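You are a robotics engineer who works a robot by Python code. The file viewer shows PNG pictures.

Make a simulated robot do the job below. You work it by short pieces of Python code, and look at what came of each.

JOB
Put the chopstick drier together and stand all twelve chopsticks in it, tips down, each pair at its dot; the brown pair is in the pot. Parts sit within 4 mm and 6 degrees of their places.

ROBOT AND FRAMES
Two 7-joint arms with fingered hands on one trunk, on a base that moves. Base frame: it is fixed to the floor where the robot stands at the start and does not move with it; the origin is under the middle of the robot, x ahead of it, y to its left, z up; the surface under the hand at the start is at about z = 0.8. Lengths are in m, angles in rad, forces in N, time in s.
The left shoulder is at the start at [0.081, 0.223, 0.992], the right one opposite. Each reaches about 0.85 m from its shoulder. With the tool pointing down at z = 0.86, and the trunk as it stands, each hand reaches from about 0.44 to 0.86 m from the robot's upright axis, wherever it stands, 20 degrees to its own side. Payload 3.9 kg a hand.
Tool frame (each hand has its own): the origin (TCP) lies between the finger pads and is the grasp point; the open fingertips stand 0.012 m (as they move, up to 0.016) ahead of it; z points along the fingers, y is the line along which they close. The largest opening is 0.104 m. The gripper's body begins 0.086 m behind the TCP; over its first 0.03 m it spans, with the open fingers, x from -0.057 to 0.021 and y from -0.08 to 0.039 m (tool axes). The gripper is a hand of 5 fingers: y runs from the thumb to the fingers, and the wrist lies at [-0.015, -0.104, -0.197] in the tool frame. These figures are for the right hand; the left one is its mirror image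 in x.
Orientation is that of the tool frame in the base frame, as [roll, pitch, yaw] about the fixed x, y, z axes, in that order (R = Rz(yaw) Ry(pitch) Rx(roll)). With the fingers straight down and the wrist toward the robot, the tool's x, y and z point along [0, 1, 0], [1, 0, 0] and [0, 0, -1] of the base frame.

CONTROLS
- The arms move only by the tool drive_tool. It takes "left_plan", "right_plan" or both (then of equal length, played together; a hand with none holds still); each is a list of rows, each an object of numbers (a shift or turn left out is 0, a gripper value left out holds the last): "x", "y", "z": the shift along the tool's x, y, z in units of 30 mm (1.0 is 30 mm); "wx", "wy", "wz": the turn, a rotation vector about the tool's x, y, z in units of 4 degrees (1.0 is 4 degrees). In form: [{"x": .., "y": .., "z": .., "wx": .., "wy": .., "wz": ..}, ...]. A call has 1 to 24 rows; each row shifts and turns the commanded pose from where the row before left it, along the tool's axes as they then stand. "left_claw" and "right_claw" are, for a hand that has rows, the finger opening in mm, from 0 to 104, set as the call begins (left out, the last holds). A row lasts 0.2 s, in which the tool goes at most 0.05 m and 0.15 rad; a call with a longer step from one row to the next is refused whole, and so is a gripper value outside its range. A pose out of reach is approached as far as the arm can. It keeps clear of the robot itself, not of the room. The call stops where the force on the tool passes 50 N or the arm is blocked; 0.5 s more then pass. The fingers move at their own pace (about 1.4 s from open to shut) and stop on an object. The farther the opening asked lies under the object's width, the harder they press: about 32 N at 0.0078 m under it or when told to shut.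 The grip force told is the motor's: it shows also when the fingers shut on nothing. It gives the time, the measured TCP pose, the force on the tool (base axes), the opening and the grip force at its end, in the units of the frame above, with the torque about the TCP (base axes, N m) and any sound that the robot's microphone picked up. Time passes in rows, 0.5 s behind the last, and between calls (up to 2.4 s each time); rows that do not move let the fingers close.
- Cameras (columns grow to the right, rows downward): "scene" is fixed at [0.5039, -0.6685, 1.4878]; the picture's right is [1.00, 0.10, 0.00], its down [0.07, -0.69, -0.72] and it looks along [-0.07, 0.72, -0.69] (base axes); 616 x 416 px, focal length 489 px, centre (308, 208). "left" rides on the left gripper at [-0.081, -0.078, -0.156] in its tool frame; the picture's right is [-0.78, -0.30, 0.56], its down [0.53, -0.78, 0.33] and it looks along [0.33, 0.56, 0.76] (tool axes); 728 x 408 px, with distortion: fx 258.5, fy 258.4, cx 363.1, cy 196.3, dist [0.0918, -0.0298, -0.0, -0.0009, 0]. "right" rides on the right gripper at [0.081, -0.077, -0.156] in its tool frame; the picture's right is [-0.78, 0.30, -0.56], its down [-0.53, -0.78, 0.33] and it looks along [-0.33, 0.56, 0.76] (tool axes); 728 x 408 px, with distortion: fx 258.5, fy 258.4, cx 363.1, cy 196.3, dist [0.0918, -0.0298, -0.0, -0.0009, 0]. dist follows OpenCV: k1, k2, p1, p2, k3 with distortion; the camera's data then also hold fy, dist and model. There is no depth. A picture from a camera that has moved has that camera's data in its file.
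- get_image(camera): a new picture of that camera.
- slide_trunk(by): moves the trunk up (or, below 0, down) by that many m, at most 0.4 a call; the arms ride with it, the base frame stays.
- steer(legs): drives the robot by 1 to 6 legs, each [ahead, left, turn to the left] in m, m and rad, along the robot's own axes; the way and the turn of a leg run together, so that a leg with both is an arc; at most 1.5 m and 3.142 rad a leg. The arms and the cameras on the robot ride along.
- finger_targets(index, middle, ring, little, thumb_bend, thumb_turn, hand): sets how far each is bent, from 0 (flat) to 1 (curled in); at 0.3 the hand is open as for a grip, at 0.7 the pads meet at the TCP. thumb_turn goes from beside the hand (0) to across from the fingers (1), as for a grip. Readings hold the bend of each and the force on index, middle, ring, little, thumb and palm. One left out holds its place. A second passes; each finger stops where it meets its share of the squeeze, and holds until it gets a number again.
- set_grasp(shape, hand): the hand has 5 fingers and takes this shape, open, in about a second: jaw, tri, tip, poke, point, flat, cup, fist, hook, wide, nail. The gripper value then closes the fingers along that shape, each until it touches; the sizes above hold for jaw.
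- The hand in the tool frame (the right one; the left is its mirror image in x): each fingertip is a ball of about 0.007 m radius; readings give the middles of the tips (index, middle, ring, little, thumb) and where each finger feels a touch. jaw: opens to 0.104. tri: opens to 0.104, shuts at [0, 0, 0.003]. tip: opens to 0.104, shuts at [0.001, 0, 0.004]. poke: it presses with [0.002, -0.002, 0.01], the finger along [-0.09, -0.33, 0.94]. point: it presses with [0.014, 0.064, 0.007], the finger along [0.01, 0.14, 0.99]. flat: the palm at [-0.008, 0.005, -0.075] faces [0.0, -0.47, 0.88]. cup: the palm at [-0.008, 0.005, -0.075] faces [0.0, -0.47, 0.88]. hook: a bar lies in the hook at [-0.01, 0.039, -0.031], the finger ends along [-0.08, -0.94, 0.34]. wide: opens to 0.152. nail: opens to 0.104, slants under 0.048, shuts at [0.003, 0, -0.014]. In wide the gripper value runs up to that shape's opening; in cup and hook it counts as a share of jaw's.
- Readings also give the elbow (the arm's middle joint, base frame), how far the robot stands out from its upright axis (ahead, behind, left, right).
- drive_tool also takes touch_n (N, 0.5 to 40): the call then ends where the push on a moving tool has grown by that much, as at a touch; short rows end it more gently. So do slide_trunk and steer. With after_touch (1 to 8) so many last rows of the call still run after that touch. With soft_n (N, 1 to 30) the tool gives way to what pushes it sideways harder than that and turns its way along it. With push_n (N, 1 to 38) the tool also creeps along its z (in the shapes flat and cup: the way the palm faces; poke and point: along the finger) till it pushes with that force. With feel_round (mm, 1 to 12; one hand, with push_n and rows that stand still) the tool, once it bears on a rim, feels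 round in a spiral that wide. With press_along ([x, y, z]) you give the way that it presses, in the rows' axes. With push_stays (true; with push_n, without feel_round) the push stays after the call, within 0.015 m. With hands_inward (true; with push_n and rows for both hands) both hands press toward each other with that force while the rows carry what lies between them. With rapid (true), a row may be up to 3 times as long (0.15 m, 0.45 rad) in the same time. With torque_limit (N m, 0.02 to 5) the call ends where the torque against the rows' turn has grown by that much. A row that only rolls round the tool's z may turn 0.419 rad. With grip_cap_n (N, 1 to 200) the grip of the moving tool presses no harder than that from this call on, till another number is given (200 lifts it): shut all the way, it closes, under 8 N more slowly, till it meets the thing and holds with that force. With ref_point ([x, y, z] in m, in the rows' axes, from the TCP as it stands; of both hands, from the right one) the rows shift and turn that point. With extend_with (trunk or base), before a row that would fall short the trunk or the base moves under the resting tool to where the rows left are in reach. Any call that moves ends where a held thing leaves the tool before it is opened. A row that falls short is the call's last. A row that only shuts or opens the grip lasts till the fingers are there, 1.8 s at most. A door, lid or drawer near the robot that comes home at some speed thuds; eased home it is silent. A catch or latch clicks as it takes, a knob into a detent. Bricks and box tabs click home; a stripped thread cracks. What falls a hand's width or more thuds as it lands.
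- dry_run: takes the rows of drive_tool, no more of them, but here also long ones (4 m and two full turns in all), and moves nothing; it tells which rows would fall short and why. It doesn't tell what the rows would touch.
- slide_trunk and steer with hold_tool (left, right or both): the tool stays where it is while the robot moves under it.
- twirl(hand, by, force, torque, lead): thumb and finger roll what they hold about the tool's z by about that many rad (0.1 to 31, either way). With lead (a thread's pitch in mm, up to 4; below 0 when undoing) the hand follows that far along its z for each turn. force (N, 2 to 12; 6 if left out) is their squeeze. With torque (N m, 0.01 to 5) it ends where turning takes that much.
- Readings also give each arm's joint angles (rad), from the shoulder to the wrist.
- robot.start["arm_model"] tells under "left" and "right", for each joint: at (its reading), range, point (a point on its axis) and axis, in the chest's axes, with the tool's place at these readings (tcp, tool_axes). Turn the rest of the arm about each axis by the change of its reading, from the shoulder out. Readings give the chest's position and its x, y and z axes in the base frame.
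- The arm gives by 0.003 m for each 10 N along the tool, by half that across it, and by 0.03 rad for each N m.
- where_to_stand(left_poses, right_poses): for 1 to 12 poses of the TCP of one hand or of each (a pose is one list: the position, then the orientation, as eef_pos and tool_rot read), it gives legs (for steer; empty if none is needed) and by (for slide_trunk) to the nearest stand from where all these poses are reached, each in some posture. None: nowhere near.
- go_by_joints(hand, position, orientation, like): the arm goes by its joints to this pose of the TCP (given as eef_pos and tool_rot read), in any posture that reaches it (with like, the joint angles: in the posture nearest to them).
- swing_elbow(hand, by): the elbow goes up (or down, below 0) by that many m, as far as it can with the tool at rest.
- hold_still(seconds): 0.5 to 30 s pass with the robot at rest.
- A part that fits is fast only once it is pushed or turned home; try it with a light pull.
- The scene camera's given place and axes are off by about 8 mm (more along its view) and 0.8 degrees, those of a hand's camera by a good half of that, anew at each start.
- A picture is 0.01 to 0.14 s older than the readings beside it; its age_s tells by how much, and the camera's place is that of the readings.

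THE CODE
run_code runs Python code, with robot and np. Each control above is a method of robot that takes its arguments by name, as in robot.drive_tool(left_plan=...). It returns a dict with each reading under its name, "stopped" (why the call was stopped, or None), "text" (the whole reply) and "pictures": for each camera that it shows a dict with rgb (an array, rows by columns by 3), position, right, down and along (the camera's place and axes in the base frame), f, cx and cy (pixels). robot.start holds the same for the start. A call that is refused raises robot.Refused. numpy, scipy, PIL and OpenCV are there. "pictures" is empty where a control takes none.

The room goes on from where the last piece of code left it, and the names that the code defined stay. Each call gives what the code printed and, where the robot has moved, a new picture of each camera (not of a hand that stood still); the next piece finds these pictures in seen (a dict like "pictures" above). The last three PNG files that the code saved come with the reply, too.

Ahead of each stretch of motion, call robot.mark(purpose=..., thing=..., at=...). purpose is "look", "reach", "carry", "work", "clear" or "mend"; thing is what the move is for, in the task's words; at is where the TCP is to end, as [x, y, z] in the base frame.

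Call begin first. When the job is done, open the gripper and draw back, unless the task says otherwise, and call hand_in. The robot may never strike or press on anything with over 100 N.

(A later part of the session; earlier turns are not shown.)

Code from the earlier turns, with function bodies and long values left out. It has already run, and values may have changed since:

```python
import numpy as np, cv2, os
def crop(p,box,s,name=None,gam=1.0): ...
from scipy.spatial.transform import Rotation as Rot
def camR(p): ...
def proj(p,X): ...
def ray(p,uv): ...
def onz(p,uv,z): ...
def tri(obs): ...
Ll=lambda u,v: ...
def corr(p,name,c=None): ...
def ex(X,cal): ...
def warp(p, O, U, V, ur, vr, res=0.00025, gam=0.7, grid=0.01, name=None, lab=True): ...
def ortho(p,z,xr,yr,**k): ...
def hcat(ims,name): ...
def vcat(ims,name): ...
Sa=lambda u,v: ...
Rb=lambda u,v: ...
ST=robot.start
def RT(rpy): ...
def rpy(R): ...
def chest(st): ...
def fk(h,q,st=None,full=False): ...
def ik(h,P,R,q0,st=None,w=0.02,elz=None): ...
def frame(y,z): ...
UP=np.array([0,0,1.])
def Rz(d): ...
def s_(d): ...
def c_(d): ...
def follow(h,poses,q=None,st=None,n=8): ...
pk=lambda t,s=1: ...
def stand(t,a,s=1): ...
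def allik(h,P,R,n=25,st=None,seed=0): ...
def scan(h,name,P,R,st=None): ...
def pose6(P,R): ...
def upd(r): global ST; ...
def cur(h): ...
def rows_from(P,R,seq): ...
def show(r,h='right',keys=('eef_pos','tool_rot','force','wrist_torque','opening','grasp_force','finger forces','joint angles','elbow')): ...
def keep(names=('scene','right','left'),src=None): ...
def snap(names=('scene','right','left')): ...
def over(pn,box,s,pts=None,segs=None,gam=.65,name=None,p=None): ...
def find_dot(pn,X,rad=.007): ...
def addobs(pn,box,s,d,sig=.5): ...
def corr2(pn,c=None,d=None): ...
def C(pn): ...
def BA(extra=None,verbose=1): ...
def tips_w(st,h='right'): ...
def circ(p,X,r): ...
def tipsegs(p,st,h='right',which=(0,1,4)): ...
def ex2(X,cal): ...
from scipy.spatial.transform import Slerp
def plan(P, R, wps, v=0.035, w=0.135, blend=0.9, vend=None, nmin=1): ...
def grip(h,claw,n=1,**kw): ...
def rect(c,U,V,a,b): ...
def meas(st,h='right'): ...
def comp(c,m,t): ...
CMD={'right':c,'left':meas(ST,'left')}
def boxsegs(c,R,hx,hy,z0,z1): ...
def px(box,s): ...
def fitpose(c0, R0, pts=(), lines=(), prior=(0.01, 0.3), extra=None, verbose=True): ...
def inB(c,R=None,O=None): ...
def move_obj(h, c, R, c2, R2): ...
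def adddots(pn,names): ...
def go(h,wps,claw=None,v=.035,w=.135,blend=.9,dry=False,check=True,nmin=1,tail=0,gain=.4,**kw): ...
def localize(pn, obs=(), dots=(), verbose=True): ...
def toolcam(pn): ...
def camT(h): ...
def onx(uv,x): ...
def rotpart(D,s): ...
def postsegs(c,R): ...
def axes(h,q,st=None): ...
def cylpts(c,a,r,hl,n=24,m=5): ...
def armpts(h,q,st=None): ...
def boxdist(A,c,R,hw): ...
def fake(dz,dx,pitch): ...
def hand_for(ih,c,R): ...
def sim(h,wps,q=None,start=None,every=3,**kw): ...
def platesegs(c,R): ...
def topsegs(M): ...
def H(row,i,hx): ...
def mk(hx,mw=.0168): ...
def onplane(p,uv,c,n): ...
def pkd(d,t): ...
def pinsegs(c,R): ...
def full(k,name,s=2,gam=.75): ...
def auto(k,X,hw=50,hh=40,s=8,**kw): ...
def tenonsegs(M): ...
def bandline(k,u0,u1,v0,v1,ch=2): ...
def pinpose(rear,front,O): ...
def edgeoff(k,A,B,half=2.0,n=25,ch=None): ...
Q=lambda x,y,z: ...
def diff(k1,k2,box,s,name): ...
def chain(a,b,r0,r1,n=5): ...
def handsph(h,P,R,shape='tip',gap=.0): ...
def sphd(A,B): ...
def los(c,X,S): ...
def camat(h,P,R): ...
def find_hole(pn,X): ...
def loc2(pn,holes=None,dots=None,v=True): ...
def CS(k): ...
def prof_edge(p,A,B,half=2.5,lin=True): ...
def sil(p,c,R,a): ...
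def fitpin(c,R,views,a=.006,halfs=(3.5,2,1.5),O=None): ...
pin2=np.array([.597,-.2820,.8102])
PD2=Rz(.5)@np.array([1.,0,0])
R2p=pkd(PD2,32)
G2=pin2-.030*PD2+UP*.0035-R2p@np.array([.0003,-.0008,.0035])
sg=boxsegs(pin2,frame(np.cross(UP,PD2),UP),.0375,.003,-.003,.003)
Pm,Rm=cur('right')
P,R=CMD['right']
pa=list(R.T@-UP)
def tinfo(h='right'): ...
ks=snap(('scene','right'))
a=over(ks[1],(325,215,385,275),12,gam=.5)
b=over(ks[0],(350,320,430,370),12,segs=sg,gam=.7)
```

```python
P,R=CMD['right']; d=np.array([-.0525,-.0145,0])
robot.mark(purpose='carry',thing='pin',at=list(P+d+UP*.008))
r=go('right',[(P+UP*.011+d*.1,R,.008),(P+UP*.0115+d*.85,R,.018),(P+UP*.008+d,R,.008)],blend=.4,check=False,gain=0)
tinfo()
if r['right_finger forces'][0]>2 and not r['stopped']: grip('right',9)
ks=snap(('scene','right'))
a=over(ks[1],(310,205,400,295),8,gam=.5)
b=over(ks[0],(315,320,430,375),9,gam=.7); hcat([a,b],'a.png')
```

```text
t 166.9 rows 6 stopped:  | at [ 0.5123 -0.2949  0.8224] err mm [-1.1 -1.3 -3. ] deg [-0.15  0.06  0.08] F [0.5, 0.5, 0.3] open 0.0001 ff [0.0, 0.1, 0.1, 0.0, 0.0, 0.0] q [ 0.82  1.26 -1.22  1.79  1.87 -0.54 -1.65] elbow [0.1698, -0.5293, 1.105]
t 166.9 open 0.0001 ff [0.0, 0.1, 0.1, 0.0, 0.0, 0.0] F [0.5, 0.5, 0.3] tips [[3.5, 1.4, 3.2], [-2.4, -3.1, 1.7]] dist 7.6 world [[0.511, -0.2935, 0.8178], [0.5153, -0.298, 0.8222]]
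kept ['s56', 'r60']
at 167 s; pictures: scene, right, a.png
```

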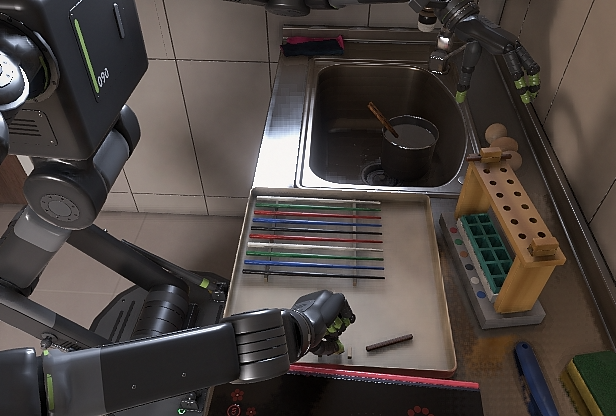

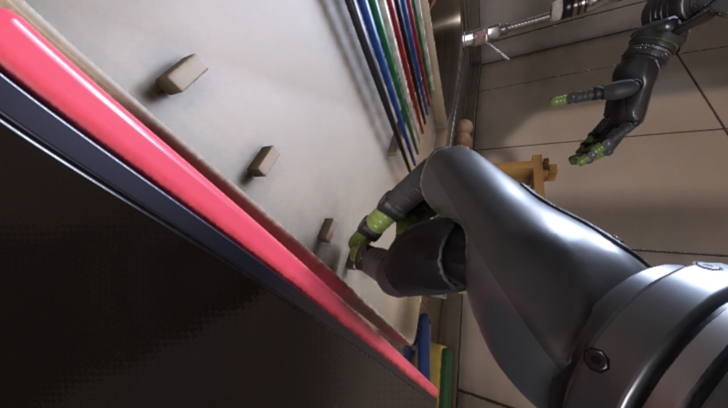

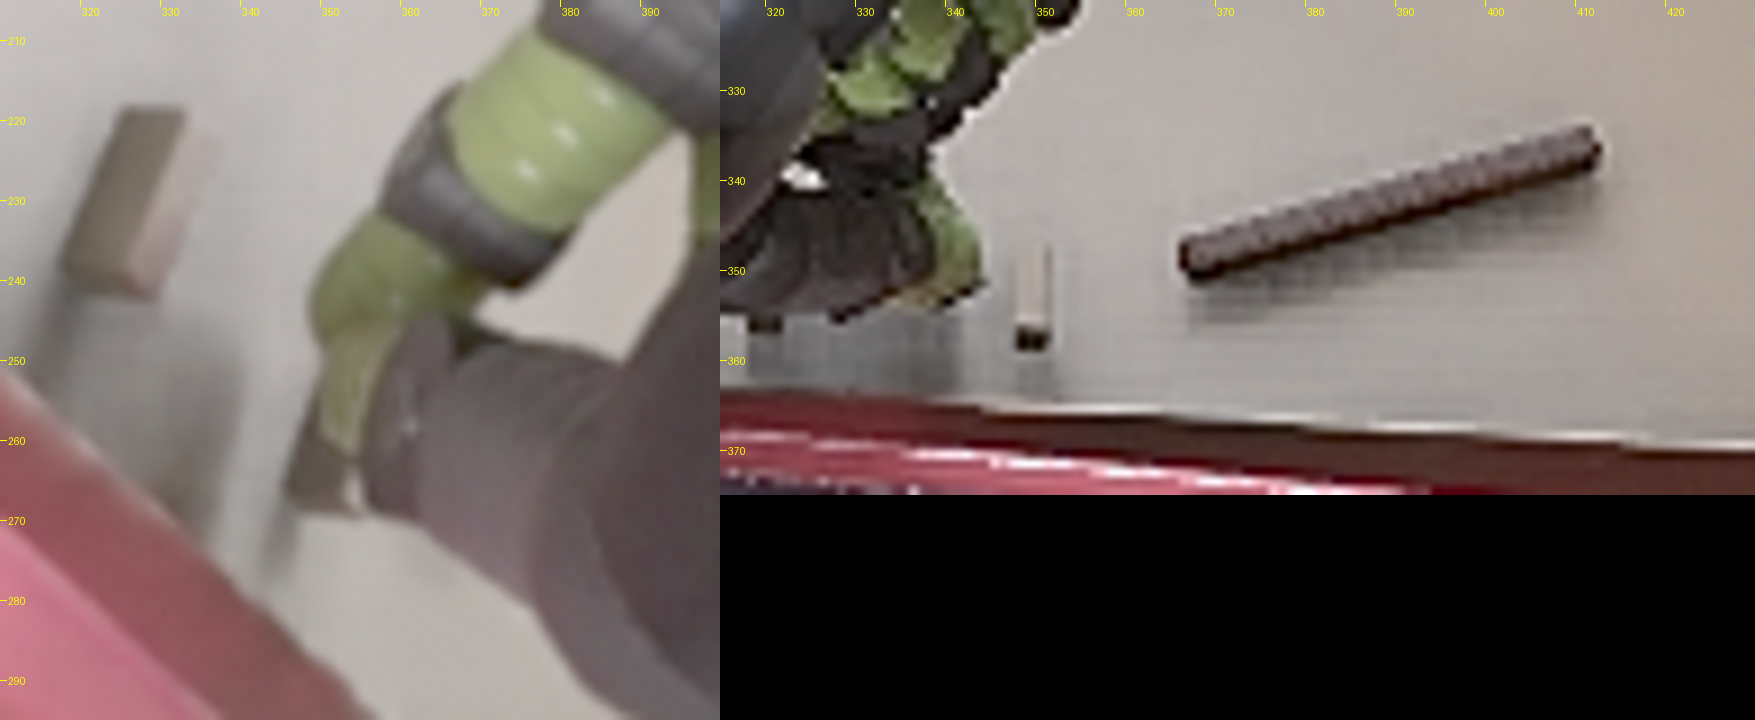

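```python
def flatpin(k,uv0,uv1,z):
    a=onz(C(k),np.array(uv0),z); b=onz(C(k),np.array(uv1),z); d=b-a; print((a+b)/2,np.linalg.norm(d),np.degrees(np.arctan2(d[1],d[0]))); return (a+b)/2,d/np.linalg.norm(d)
pin2,PD2=flatpin('s56',(366.6,349.1),(412.4,336.2),.8095)
Rn=pkd(PD2,0); Hn=pin2*[1,1,0]+np.array([0,0,.852])-PD2*.004
P,R=CMD['right']
w=[(P+np.array([.012,.008,.022]),R,.02),(Hn,Rn)]
sim('right',w+[(Hn-UP*.05,Rn)],every=2)
robot.mark(purpose='mend',thing='pin',at=list(Hn-UP*.05))
r=go('right',w,claw=30)
if r:
    r=upd(robot.set_grasp(shape='nail',hand='right')); tinfo()
    ks=snap(('scene','right'))
    sg=boxsegs(pin2,frame(np.cross(UP,PD2),UP)@np.eye(3),.0375,.003,-.003,.003)
    a=auto(ks[1],pin2,hw=60,hh=55,s=7,segs=sg)[0]
    b=over(ks[0],(340,300,440,375),9,segs=sg,gam=.7); hcat([a,b],'a.png')
```

```text
[ 0.591  -0.2729  0.8095] 0.07545401627538832 22.29816096028765
0 [ 0.84  1.25 -1.22  1.79  1.87 -0.56 -1.63] el [ 0.17 -0.53  1.1 ] wr [ 0.42 -0.4   1.  ] err 0.000
2 [ 0.94  1.17 -1.21  1.7   1.87 -0.75 -1.59] el [ 0.2  -0.52  1.1 ] wr [ 0.46 -0.39  1.03] err 0.000
4 [ 1.09  0.97 -1.23  1.4   1.93 -1.13 -1.65] el [ 0.26 -0.48  1.09] wr [ 0.54 -0.39  1.05] err 0.000
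6 [ 1.22  0.72 -1.29  0.99  1.96 -1.47 -1.77] el [ 0.32 -0.43  1.09] wr [ 0.62 -0.37  1.05] err 0.000
8 [ 1.22  0.56 -1.32  0.7   1.95 -1.55 -1.92] el [ 0.35 -0.38  1.08] wr [ 0.64 -0.37  1.01] err 0.000
9 [ 1.21  0.54 -1.32  0.66  1.95 -1.54 -1.94] el [ 0.35 -0.38  1.08] wr [ 0.64 -0.37  1.  ] err 0.000
rows 10 max step 0.22 {'tray': np.float64(0.129), 'stove': np.float64(0.079)}
t 169.2 rows 8 stopped:  | at [ 0.5859 -0.2761  0.8494] err mm [-1.4 -1.7 -2.6] deg [ 0.12 -0.2   0.25] F [0.5, 0.2, -0.5] open 0.0296 ff [0.0, 0.0, 0.0, 0.1, 0.1, 0.0] q [ 1.26  0.64 -1.31  0.84  1.96 -1.58 -1.82] elbow [0.3386, -0.3994, 1.0958]
t 170.1 open 0.103 ff [0.0, 0.0, 0.1, 0.1, 0.0, 0.0] F [0.0, -0.1, -0.4] tips [[-0.2, 58.1, 1.4], [0.1, -58.4, 1.7]] dist 116.5 world [[0.564, -0.2222, 0.8477], [0.6082, -0.33, 0.8474]]
kept ['s57', 'r61']
r61 (280, 202, 400, 312) 7
at 170 s; pictures: scene, right, a.png
```

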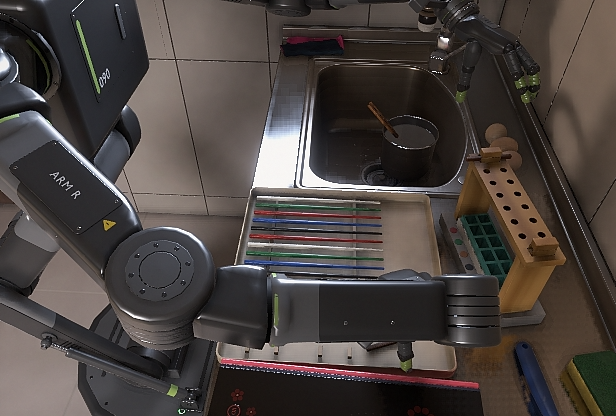

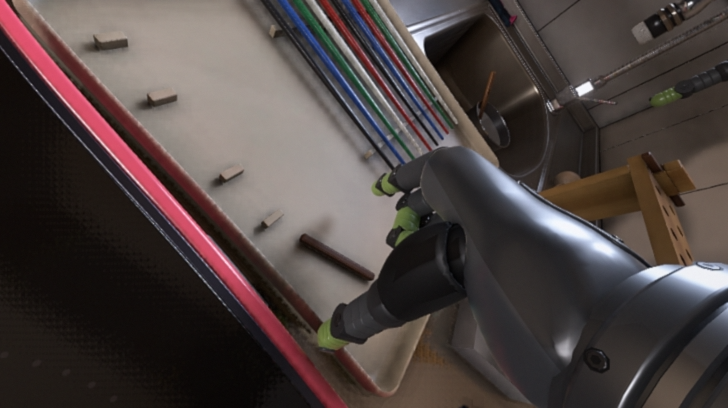

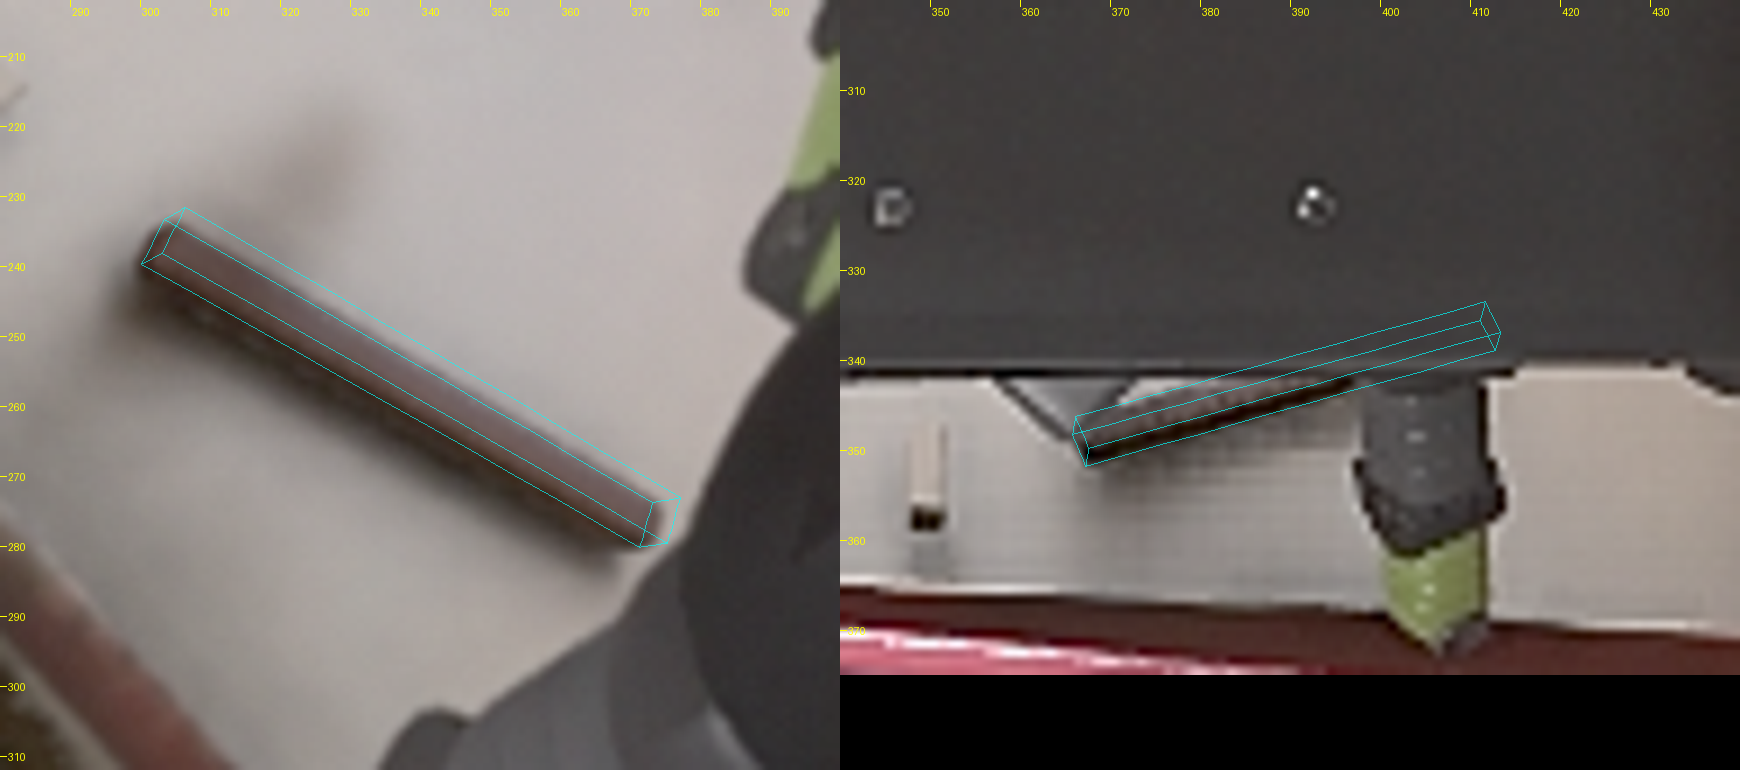

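```python
Gn=pin2*[1,1,0]-PD2*.003+np.array([0,-.0008,0])
r=go('right',[(Gn+UP*.846,Rn,.002),(Gn+UP*.815,Rn,.007)],claw=16,blend=.7,check=True)
tinfo(); print(ST['right_fingertips'])
ks=snap(('scene','right'))
a=auto(ks[1],pin2,hw=70,hh=55,s=8,segs=sg+tipsegs(C(ks[1]),ST,which=(0,4)),name='a.png')[0]
```

```text
t 174.0 rows 9 stopped:  | at [ 0.5894 -0.2752  0.8128] err mm [ 1.2 -0.3 -2.2] deg [ 0.12 -0.2   0.14] F [0.0, -0.2, -1.0] open 0.0154 ff [0.0, 0.0, 0.1, 0.0, 0.0, 0.1] q [ 1.21  0.58 -1.3   0.73  1.94 -1.55 -1.9 ] elbow [0.3461, -0.3852, 1.0771]
t 174.0 open 0.0154 ff [0.0, 0.0, 0.1, 0.0, 0.0, 0.1] F [0.0, -0.2, -1.0] tips [[2.4, 14.5, -12.9], [1.9, -15.6, -15.4]] dist 30.2 world [[0.5816, -0.2627, 0.8257], [0.5935, -0.2904, 0.8282]]
[[0.0024, 0.0145, -0.0129], [-0.0094, -0.004, -0.0466], [-0.0254, -0.0067, -0.0549], [-0.0358, -0.0078, -0.0607], [0.0019, -0.0156, -0.0154]]
kept ['s58', 'r62']
r62 (290, 190, 430, 300) 8
at 174 s; pictures: scene, right, a.png
```

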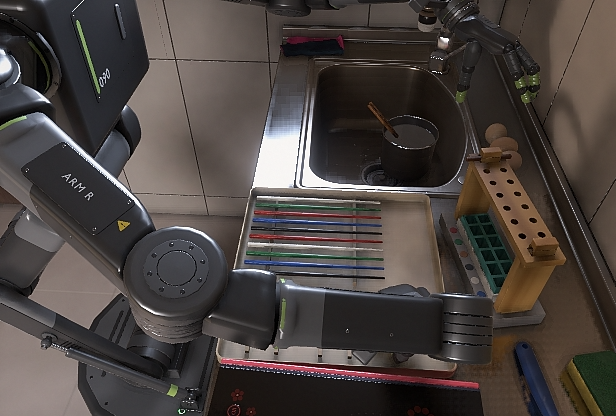

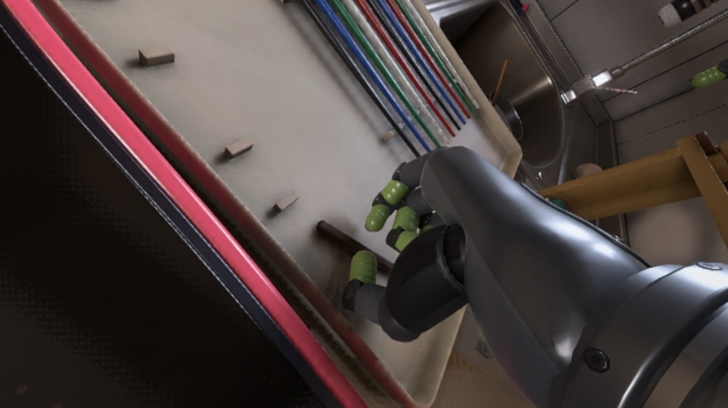

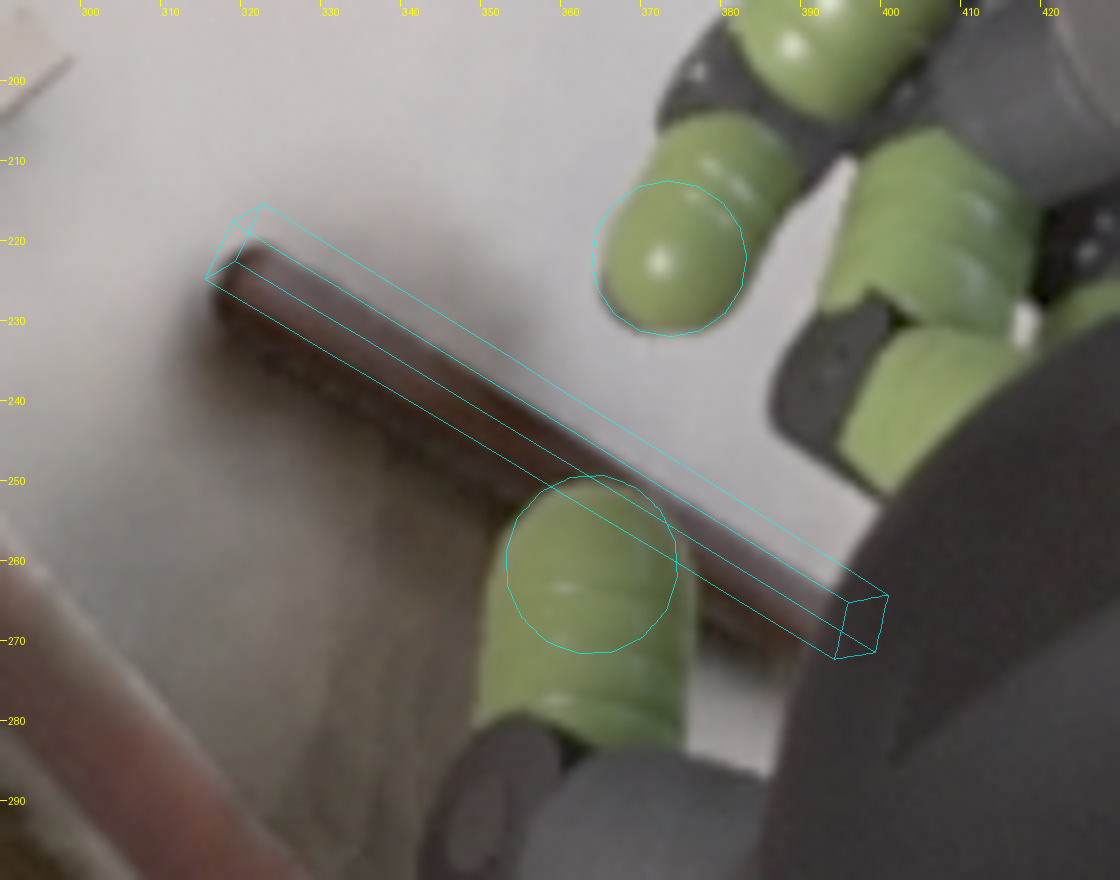

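```python
P,R=CMD['right']
r=go('right',[(P-UP*.0115+np.array([-.0003,.001,0]),R,.005)],claw=13,blend=.4,tail=3,push_n=3,check=False)
tinfo()
ks=snap(('right',))
a=auto(ks[0],pin2,hw=70,hh=55,s=8,segs=sg+tipsegs(C(ks[0]),ST,which=(0,4)),name='a.png')[0]
```

```text
t 175.9 rows 7 stopped:  | at [ 0.5881 -0.2731  0.7971] err mm [-0.3  0.9 -5.5] deg [ 0.12 -0.1   0.2 ] F [-1.6, -0.3, 3.5] open 0.0131 ff [3.5, 0.0, 0.1, 0.0, 0.0, 0.0] q [ 1.19  0.55 -1.3   0.68  1.93 -1.54 -1.94] elbow [0.3443, -0.3766, 1.0728]
t 175.9 open 0.0131 ff [3.5, 0.0, 0.1, 0.0, 0.0, 0.0] F [-1.6, -0.3, 3.5] tips [[2.7, 12.7, -14.5], [1.9, -14.0, -15.0]] dist 26.7 world [[0.5807, -0.2625, 0.8116], [0.5917, -0.2868, 0.8121]]
  touch 0 [0.0059, 0.0162, -0.0071] from ball (world mm) [-4.3  2.  -7.4]
kept ['r63']
r63 (303, 189, 443, 299) 8
at 176 s; pictures: scene, right, a.png
```

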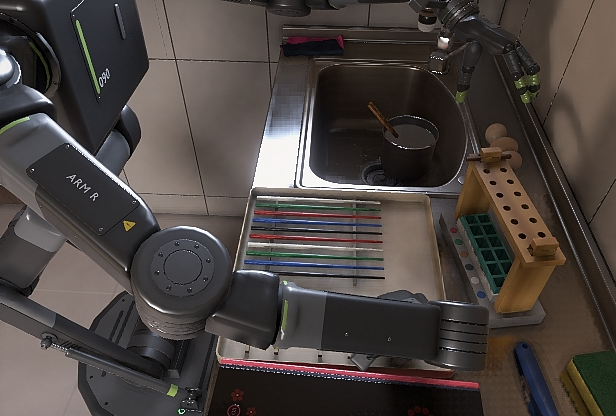

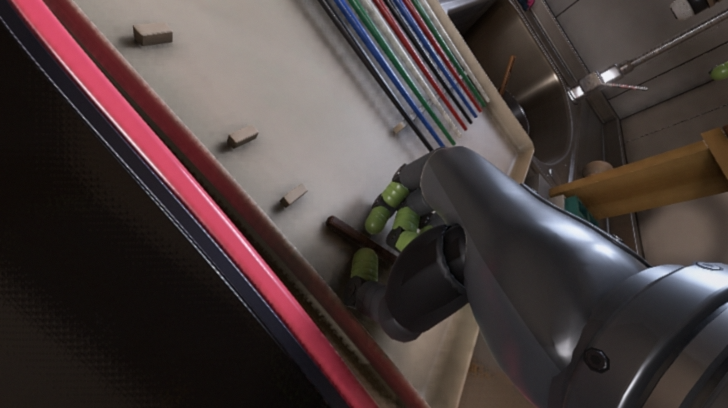

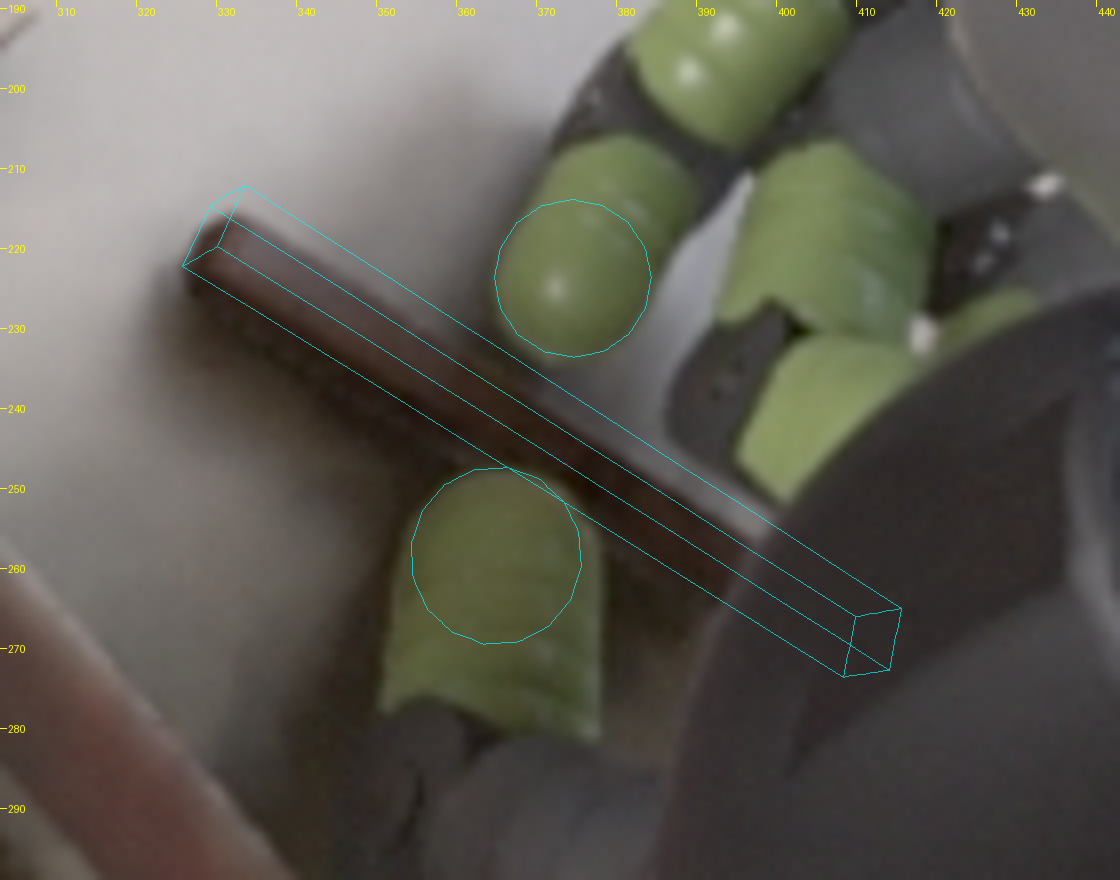

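```python
r=upd(robot.drive_tool(right_plan=[dict(x=0.)]*2,right_claw=0,grip_cap_n=5,push_n=3)); CMD['right']=cur('right'); tinfo()
P,R=CMD['right']
r=go('right',[(P+UP*.018,R,.007)],blend=.4,check=False,gain=.5); tinfo()
ks=snap(('scene','right'))
a=over(ks[1],(303,189,443,299),8,name='a.png',gam=.55)
```

```text
t 177.4 open 0.005 ff [6.0, 0.0, 0.0, 0.0, 3.5, 0.1] F [-1.4, 0.8, 2.4] tips [[4.0, 7.8, -14.2], [3.2, -11.2, -15.7]] dist 19.1 world [[0.5815, -0.2684, 0.8102], [0.5895, -0.2856, 0.8117]]
  touch 0 [0.0039, 0.0065, -0.0095] from ball (world mm) [ 0.6 -1.2 -4.7]
  touch 4 [0.0029, -0.0056, -0.0135] from ball (world mm) [-1.9  5.3 -2.2]
t 178.9 rows 4 stopped:  | at [ 0.5872 -0.2747  0.8131] err mm [-1.  -0.7 -0.9] deg [-0.09 -0.1  -0.  ] F [-0.6, 0.6, 0.2] open 0.0049 ff [3.0, 0.0, 0.1, 0.0, 3.1, 0.2] q [ 1.21  0.58 -1.28  0.74  1.92 -1.55 -1.89] elbow [0.3413, -0.3884, 1.0781]
t 178.9 open 0.0049 ff [3.0, 0.0, 0.1, 0.0, 3.1, 0.2] F [-0.6, 0.6, 0.2] tips [[4.0, 7.8, -14.2], [3.2, -11.2, -15.7]] dist 19.1 world [[0.5804, -0.269, 0.8273], [0.5885, -0.2863, 0.8288]]
  touch 0 [0.0027, 0.0019, -0.0122] from ball (world mm) [ 3.5 -4.9 -2. ]
  touch 4 [0.0023, -0.0055, -0.0128] from ball (world mm) [-1.3  5.6 -2.9]
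kept ['s59', 'r64']
at 179 s; pictures: scene, right, a.png
```

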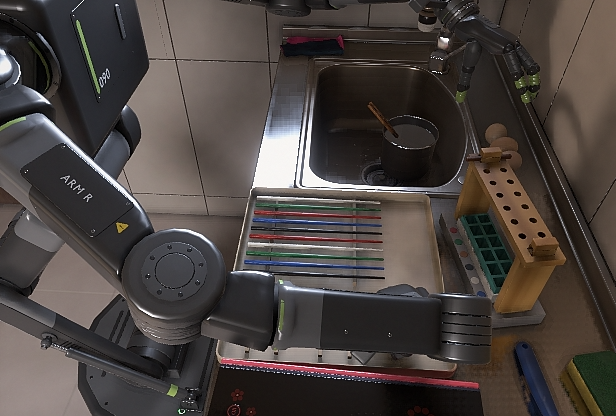

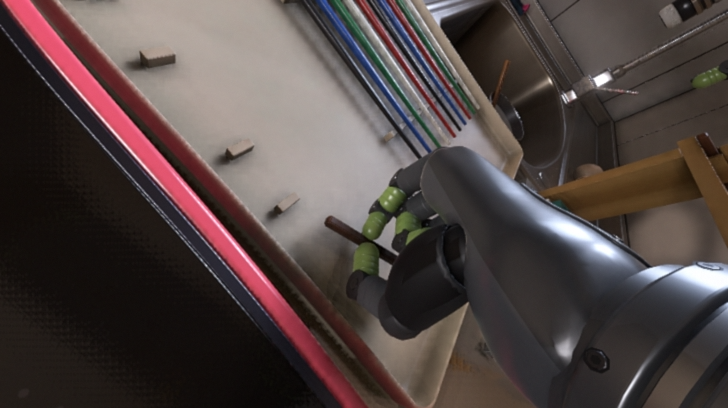

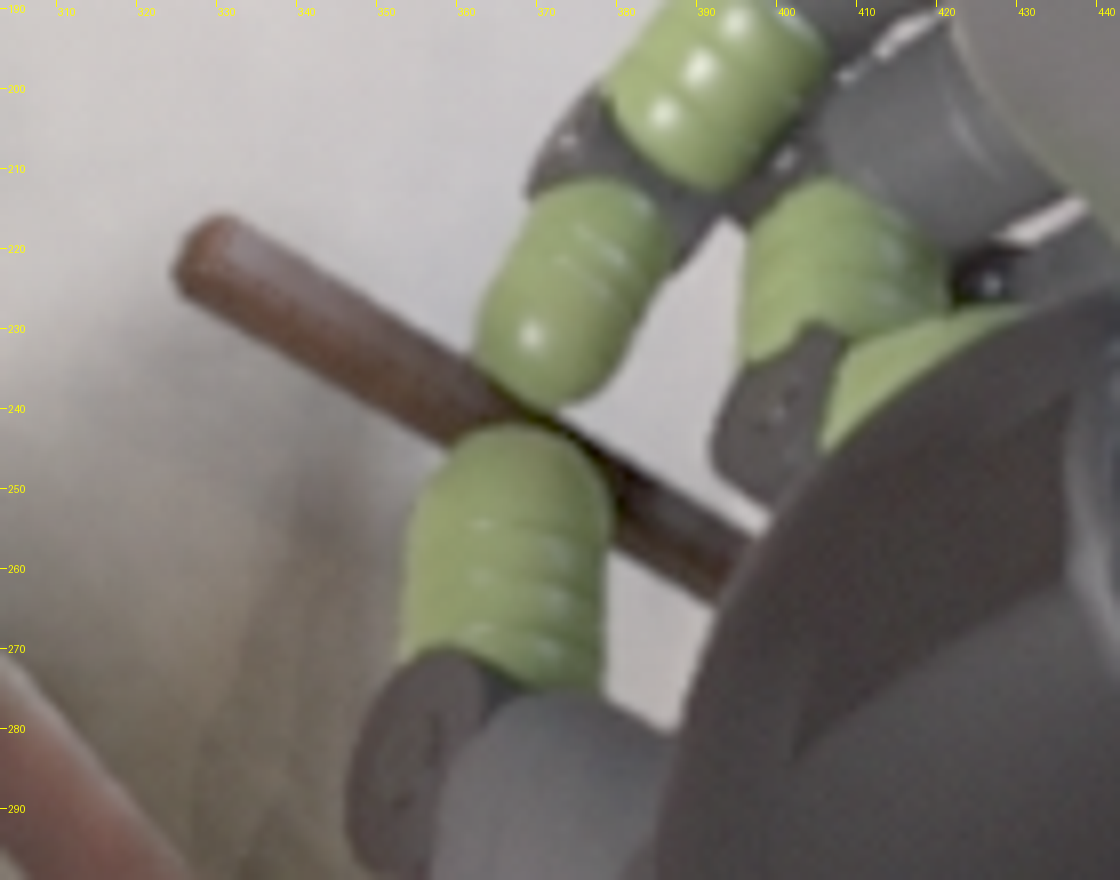

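```python
ims=[ortho(C(k),.829,(.30,.42),(-.34,-.14),res=.00025,gam=.6) for k in ('s49','r38','l16')]
hcat(ims,'a.png')
# pin in hand
pr=C('r64'); Pm,Rm=cur('right'); ct=camT('right')
for uv in ((328.5,220.5),(370,244),(395,258.5)): print(onplane(ct,np.array(uv),np.array([0,0,-.0105]),np.array([0,0,1.]))*1000)
print('thumb joint',onplane(ct,np.array([362,286.]),np.array([.003,0,0]),np.array([1.,0,0]))*1000)
```

```text
[ 33.3921  -1.7767 -10.5   ]
[ -0.8573  -0.454  -10.5   ]
[-23.9625   0.2912 -10.5   ]
thumb joint [  3.     -32.5862 -23.1539]
at 179 s; pictures: a.png
```

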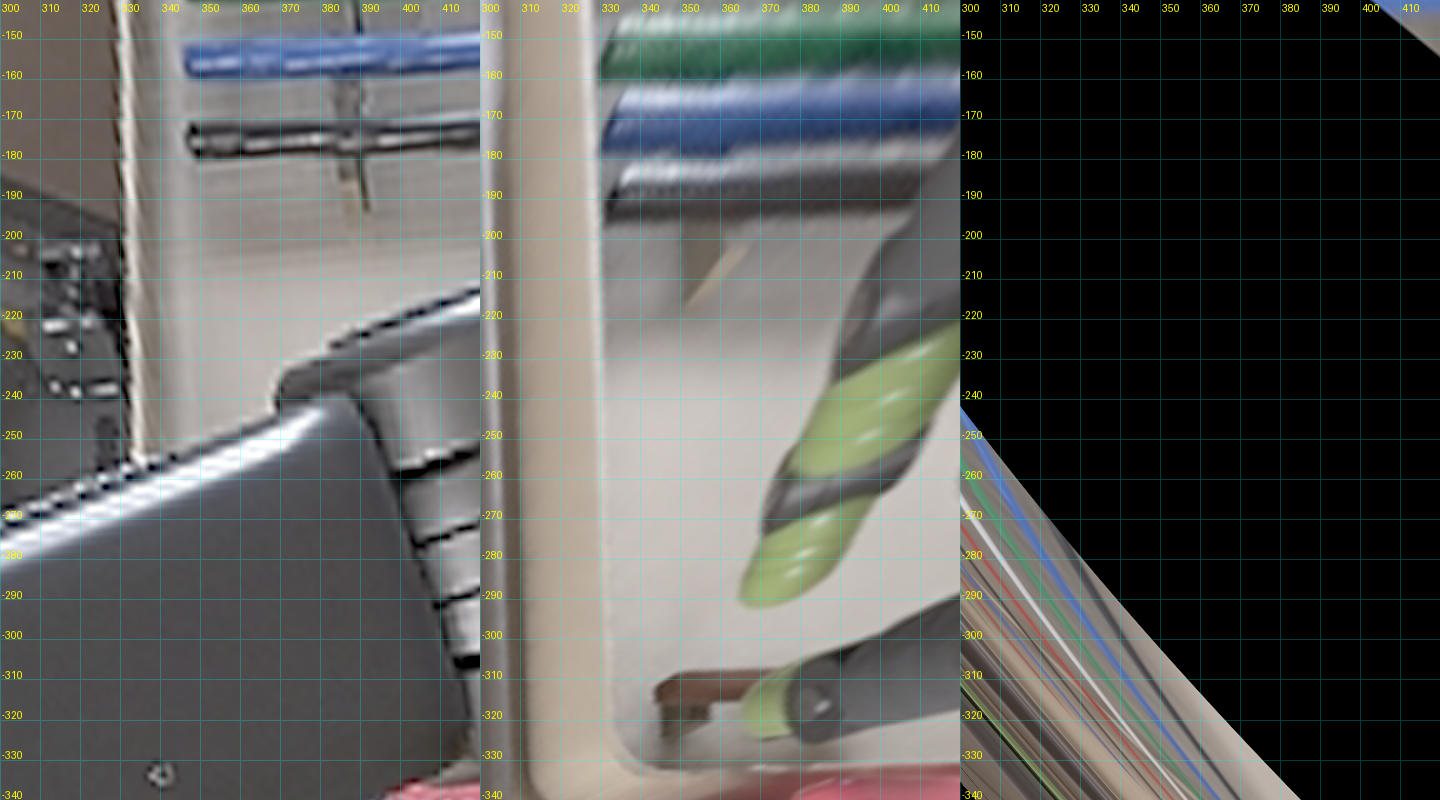

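```python
dI=np.array([-1,.036,0]); dI/=np.linalg.norm(dI); IHn=(np.array([-.004,-.0005,-.0105]),np.c_[dI,np.cross([0,0,-1.],dI),[0,0,-1.]])
Rpin=Rz(2)@Rot.from_euler('x',-20,degrees=True).as_matrix()
cT=np.array([.507,-.2968,.8160])
A=hand_for(IHn,cT+UP*.014+np.array([.004,.004,0]),Rpin); B=hand_for(IHn,cT+UP*.004,Rpin)
P,R=CMD['right']
w=[(P+np.array([-.02,.004,.008]),Slerp([0,1],Rot.from_matrix([R,A[1]]))(.35).as_matrix(),.018),A+(.018,),B+(.005,)]
sim('right',w,every=2,w=.1)
robot.mark(purpose='carry',thing='pin',at=list(B[0]))
r=go('right',w,w=.1,blend=.7); tinfo()
ks=snap(('scene','right'))
Pm,Rm=cur('right'); sg=boxsegs(Pm+Rm@IHn[0],Rm@IHn[1],.0375,.003,-.003,.003)
a=over(ks[1],(290,180,440,310),6,gam=.55,segs=sg)
b=over(ks[0],(290,320,380,380),10,gam=.7,segs=sg); hcat([a,b],'a.png')
```

```text
0 [ 1.2   0.6  -1.29  0.79  1.91 -1.53 -1.85] el [ 0.34 -0.39  1.08] wr [ 0.63 -0.36  1.01] err 0.000
2 [ 1.19  0.74 -1.32  1.12  1.83 -1.38 -1.54] el [ 0.31 -0.43  1.08] wr [ 0.6  -0.34  1.03] err 0.000
4 [ 1.17  0.87 -1.36  1.39  1.7  -1.27 -1.26] el [ 0.29 -0.46  1.09] wr [ 0.56 -0.33  1.04] err 0.000
6 [ 1.16  0.96 -1.39  1.56  1.58 -1.22 -1.04] el [ 0.27 -0.48  1.1 ] wr [ 0.52 -0.33  1.04] err 0.000
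8 [ 1.15  0.97 -1.4   1.57  1.57 -1.2  -1.04] el [ 0.26 -0.48  1.1 ] wr [ 0.52 -0.33  1.03] err 0.000
9 [ 1.15  0.97 -1.4   1.57  1.57 -1.2  -1.04] el [ 0.26 -0.48  1.1 ] wr [ 0.52 -0.33  1.03] err 0.000
rows 10 max step 0.17 {'tray': np.float64(0.141), 'stove': np.float64(0.094)}
t 181.1 rows 10 stopped:  | at [ 0.5041 -0.3011  0.8102] err mm [ 1.  -1.2  0.3] deg [-0.27  0.48 -0.16] F [-0.7, -0.6, 0.1] open 0.0046 ff [3.1, 0.0, 0.0, 0.0, 3.0, 0.0] q [ 1.17  0.97 -1.42  1.57  1.57 -1.2  -1.03] elbow [0.2642, -0.482, 1.0993]
t 181.1 open 0.0046 ff [3.1, 0.0, 0.0, 0.0, 3.0, 0.0] F [-0.7, -0.6, 0.1] tips [[4.0, 7.8, -14.2], [3.2, -11.2, -15.7]] dist 19.1 world [[0.5001, -0.2889, 0.8208], [0.5008, -0.3062, 0.8288]]
  touch 0 [0.0028, 0.0021, -0.0132] from ball (world mm) [ 1.2 -5.7  1. ]
  touch 4 [0.0028, -0.0047, -0.014] from ball (world mm) [ 0.4  5.5 -3.8]
kept ['s60', 'r65']
at 181 s; pictures: scene, right, a.png
```

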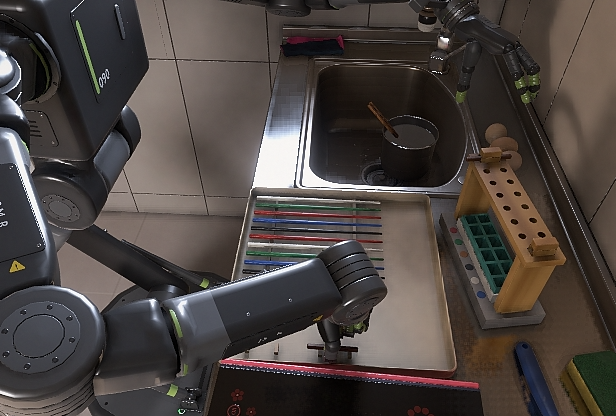

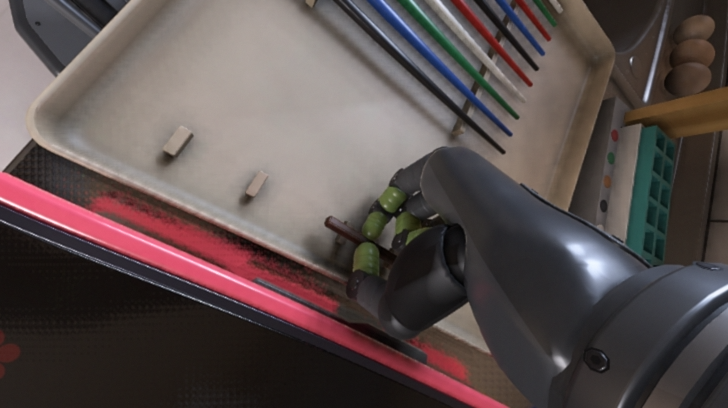

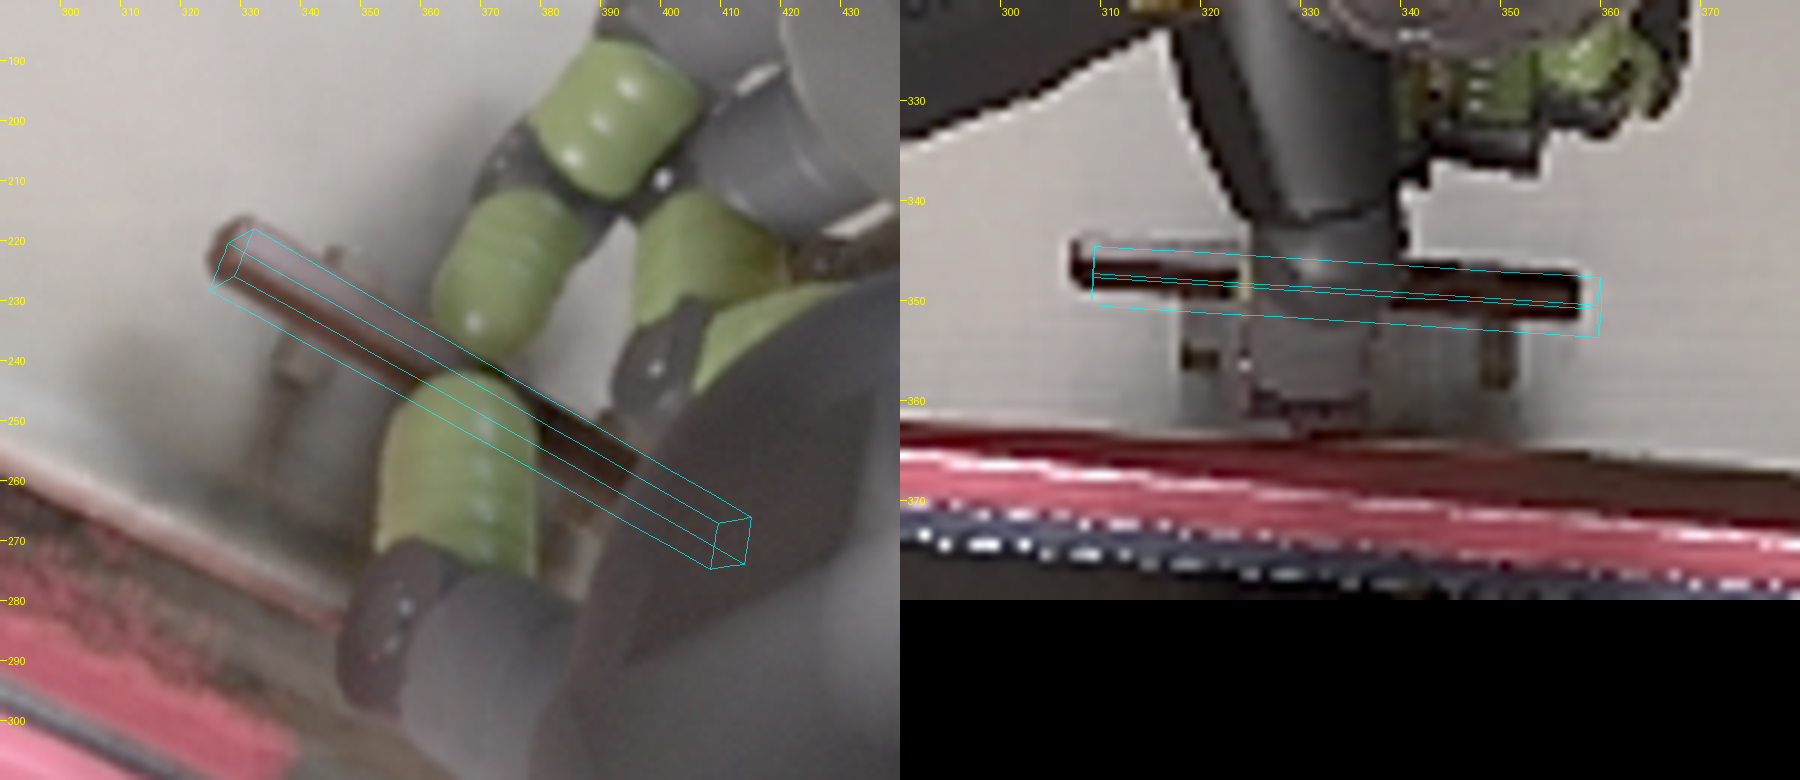

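```python
P,R=CMD['right']
r=go('right',[(P+np.array([.001,0,-.005]),R,.002)],blend=.4,touch_n=2.5,check=False); tinfo()
ks=snap(('scene','right'))
a=over(ks[1],(300,190,410,290),8,gam=.55)
b=over(ks[0],(290,320,380,380),10,gam=.7); hcat([a,b],'a.png')
```

```text
t 182.3 rows 4 stopped:  | at [ 0.5045 -0.2981  0.8055] err mm [-0.   2.3  0.5] deg [-0.11  0.34 -0.15] F [-0.9, -0.1, 2.2] open 0.0046 ff [3.1, 0.0, 0.1, 0.1, 4.3, 0.0] q [ 1.16  0.96 -1.42  1.56  1.57 -1.19 -1.03] elbow [0.2661, -0.4794, 1.0977]
t 182.3 open 0.0046 ff [3.1, 0.0, 0.1, 0.1, 4.3, 0.0] F [-0.9, -0.1, 2.2] tips [[4.0, 7.8, -14.2], [3.2, -11.2, -15.7]] dist 19.1 world [[0.5005, -0.2859, 0.8161], [0.5012, -0.3032, 0.8241]]
  touch 0 [0.0032, 0.0025, -0.0132] from ball (world mm) [ 0.8 -5.3  0.9]
  touch 4 [0.0018, -0.0048, -0.0139] from ball (world mm) [ 1.4  5.4 -3.9]
kept ['s61', 'r66']
at 182 s; pictures: scene, right, a.png
```

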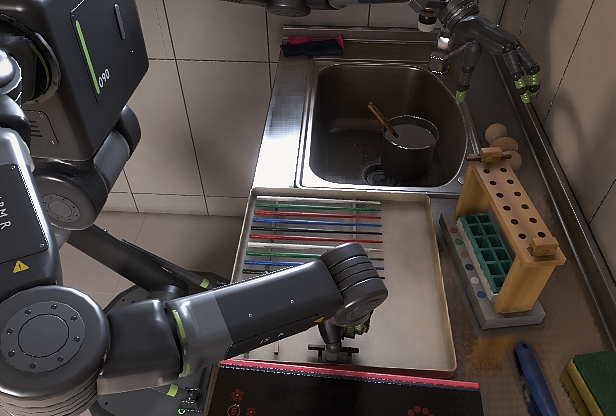

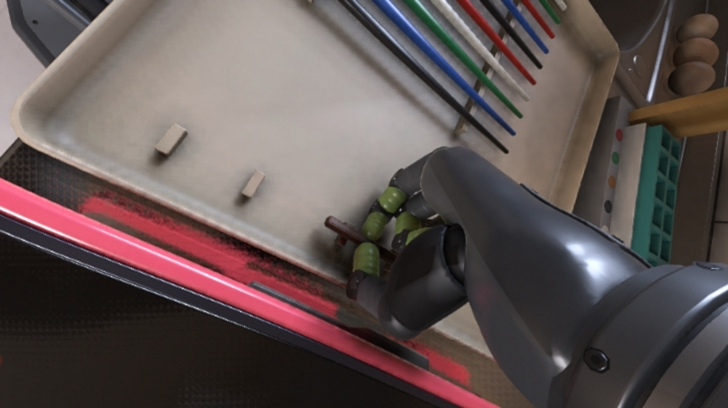

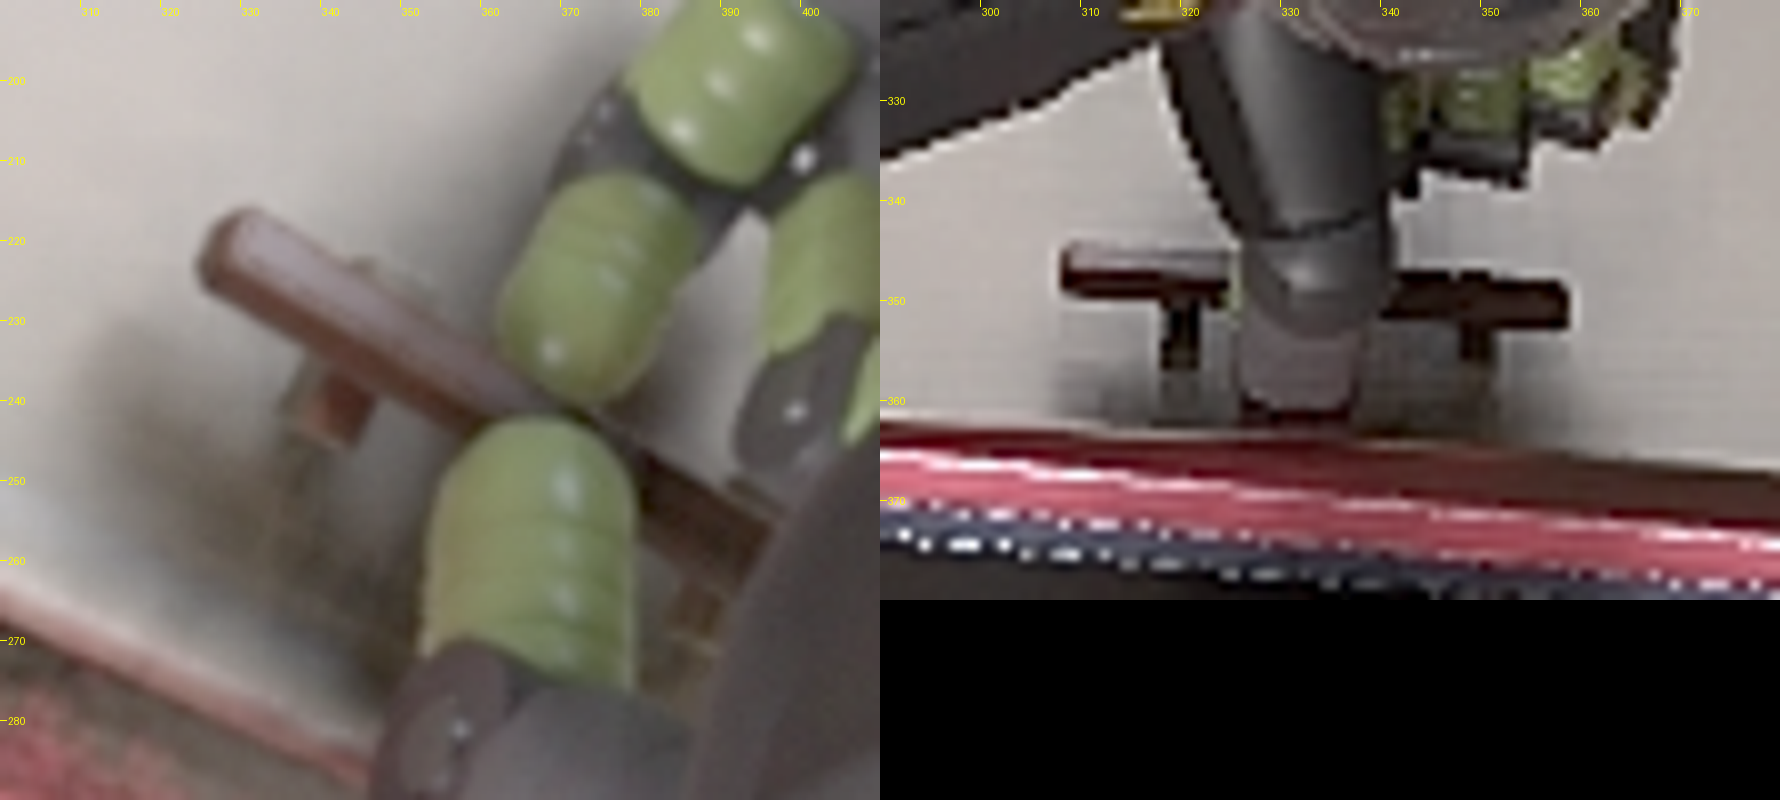

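```python
P,R=CMD['right']
R2p=pkd(Rz(2)@np.array([1.,0,0]),32)
robot.mark(purpose='clear',thing='pin',at=[.472,-.278,.870])
r=go('right',[(P+UP*.0007,R,.0004),(P-R[:,2]*.018,R,.008),(np.array([.472,-.278,.870]),R2p,.025)],claw=13,blend=.6)
r=upd(robot.set_grasp(shape='tip',hand='right')); tinfo()
ks=snap(('scene','right'))
sg=boxsegs(np.array([.506,-.296,.8163]),Rz(2),.0375,.003,-.003,.003)
a=auto(ks[1],np.array([.506,-.296,.8163]),hw=55,hh=45,s=8,gam=.55,segs=sg)[0]
b=over(ks[0],(290,320,380,380),10,gam=.7,segs=sg); hcat([a,b],'a.png')
```

```text
t 185.5 rows 10 stopped:  | at [ 0.4719 -0.2788  0.8695] err mm [-0.1 -0.8 -0.5] deg [ 0.03 -0.14 -0.06] F [0.6, -0.4, -0.2] open 0.014 ff [0.0, 0.0, 0.0, 0.1, 0.0, 0.0] q [ 0.92  1.4  -1.28  2.02  1.8  -0.54 -1.49] elbow [0.1428, -0.5435, 1.1403]
t 186.4 open 0.0971 ff [0.0, 0.0, 0.0, 0.0, 0.0, 0.0] F [-0.2, -0.6, 0.2] tips [[0.9, 56.6, 2.4], [1.1, -57.4, 1.5]] dist 114.0 world [[0.4699, -0.2224, 0.8668], [0.4733, -0.3364, 0.8675]]
kept ['s62', 'r67']
r67 (259, 235, 369, 325) 8
at 186 s; pictures: scene, right, a.png
```

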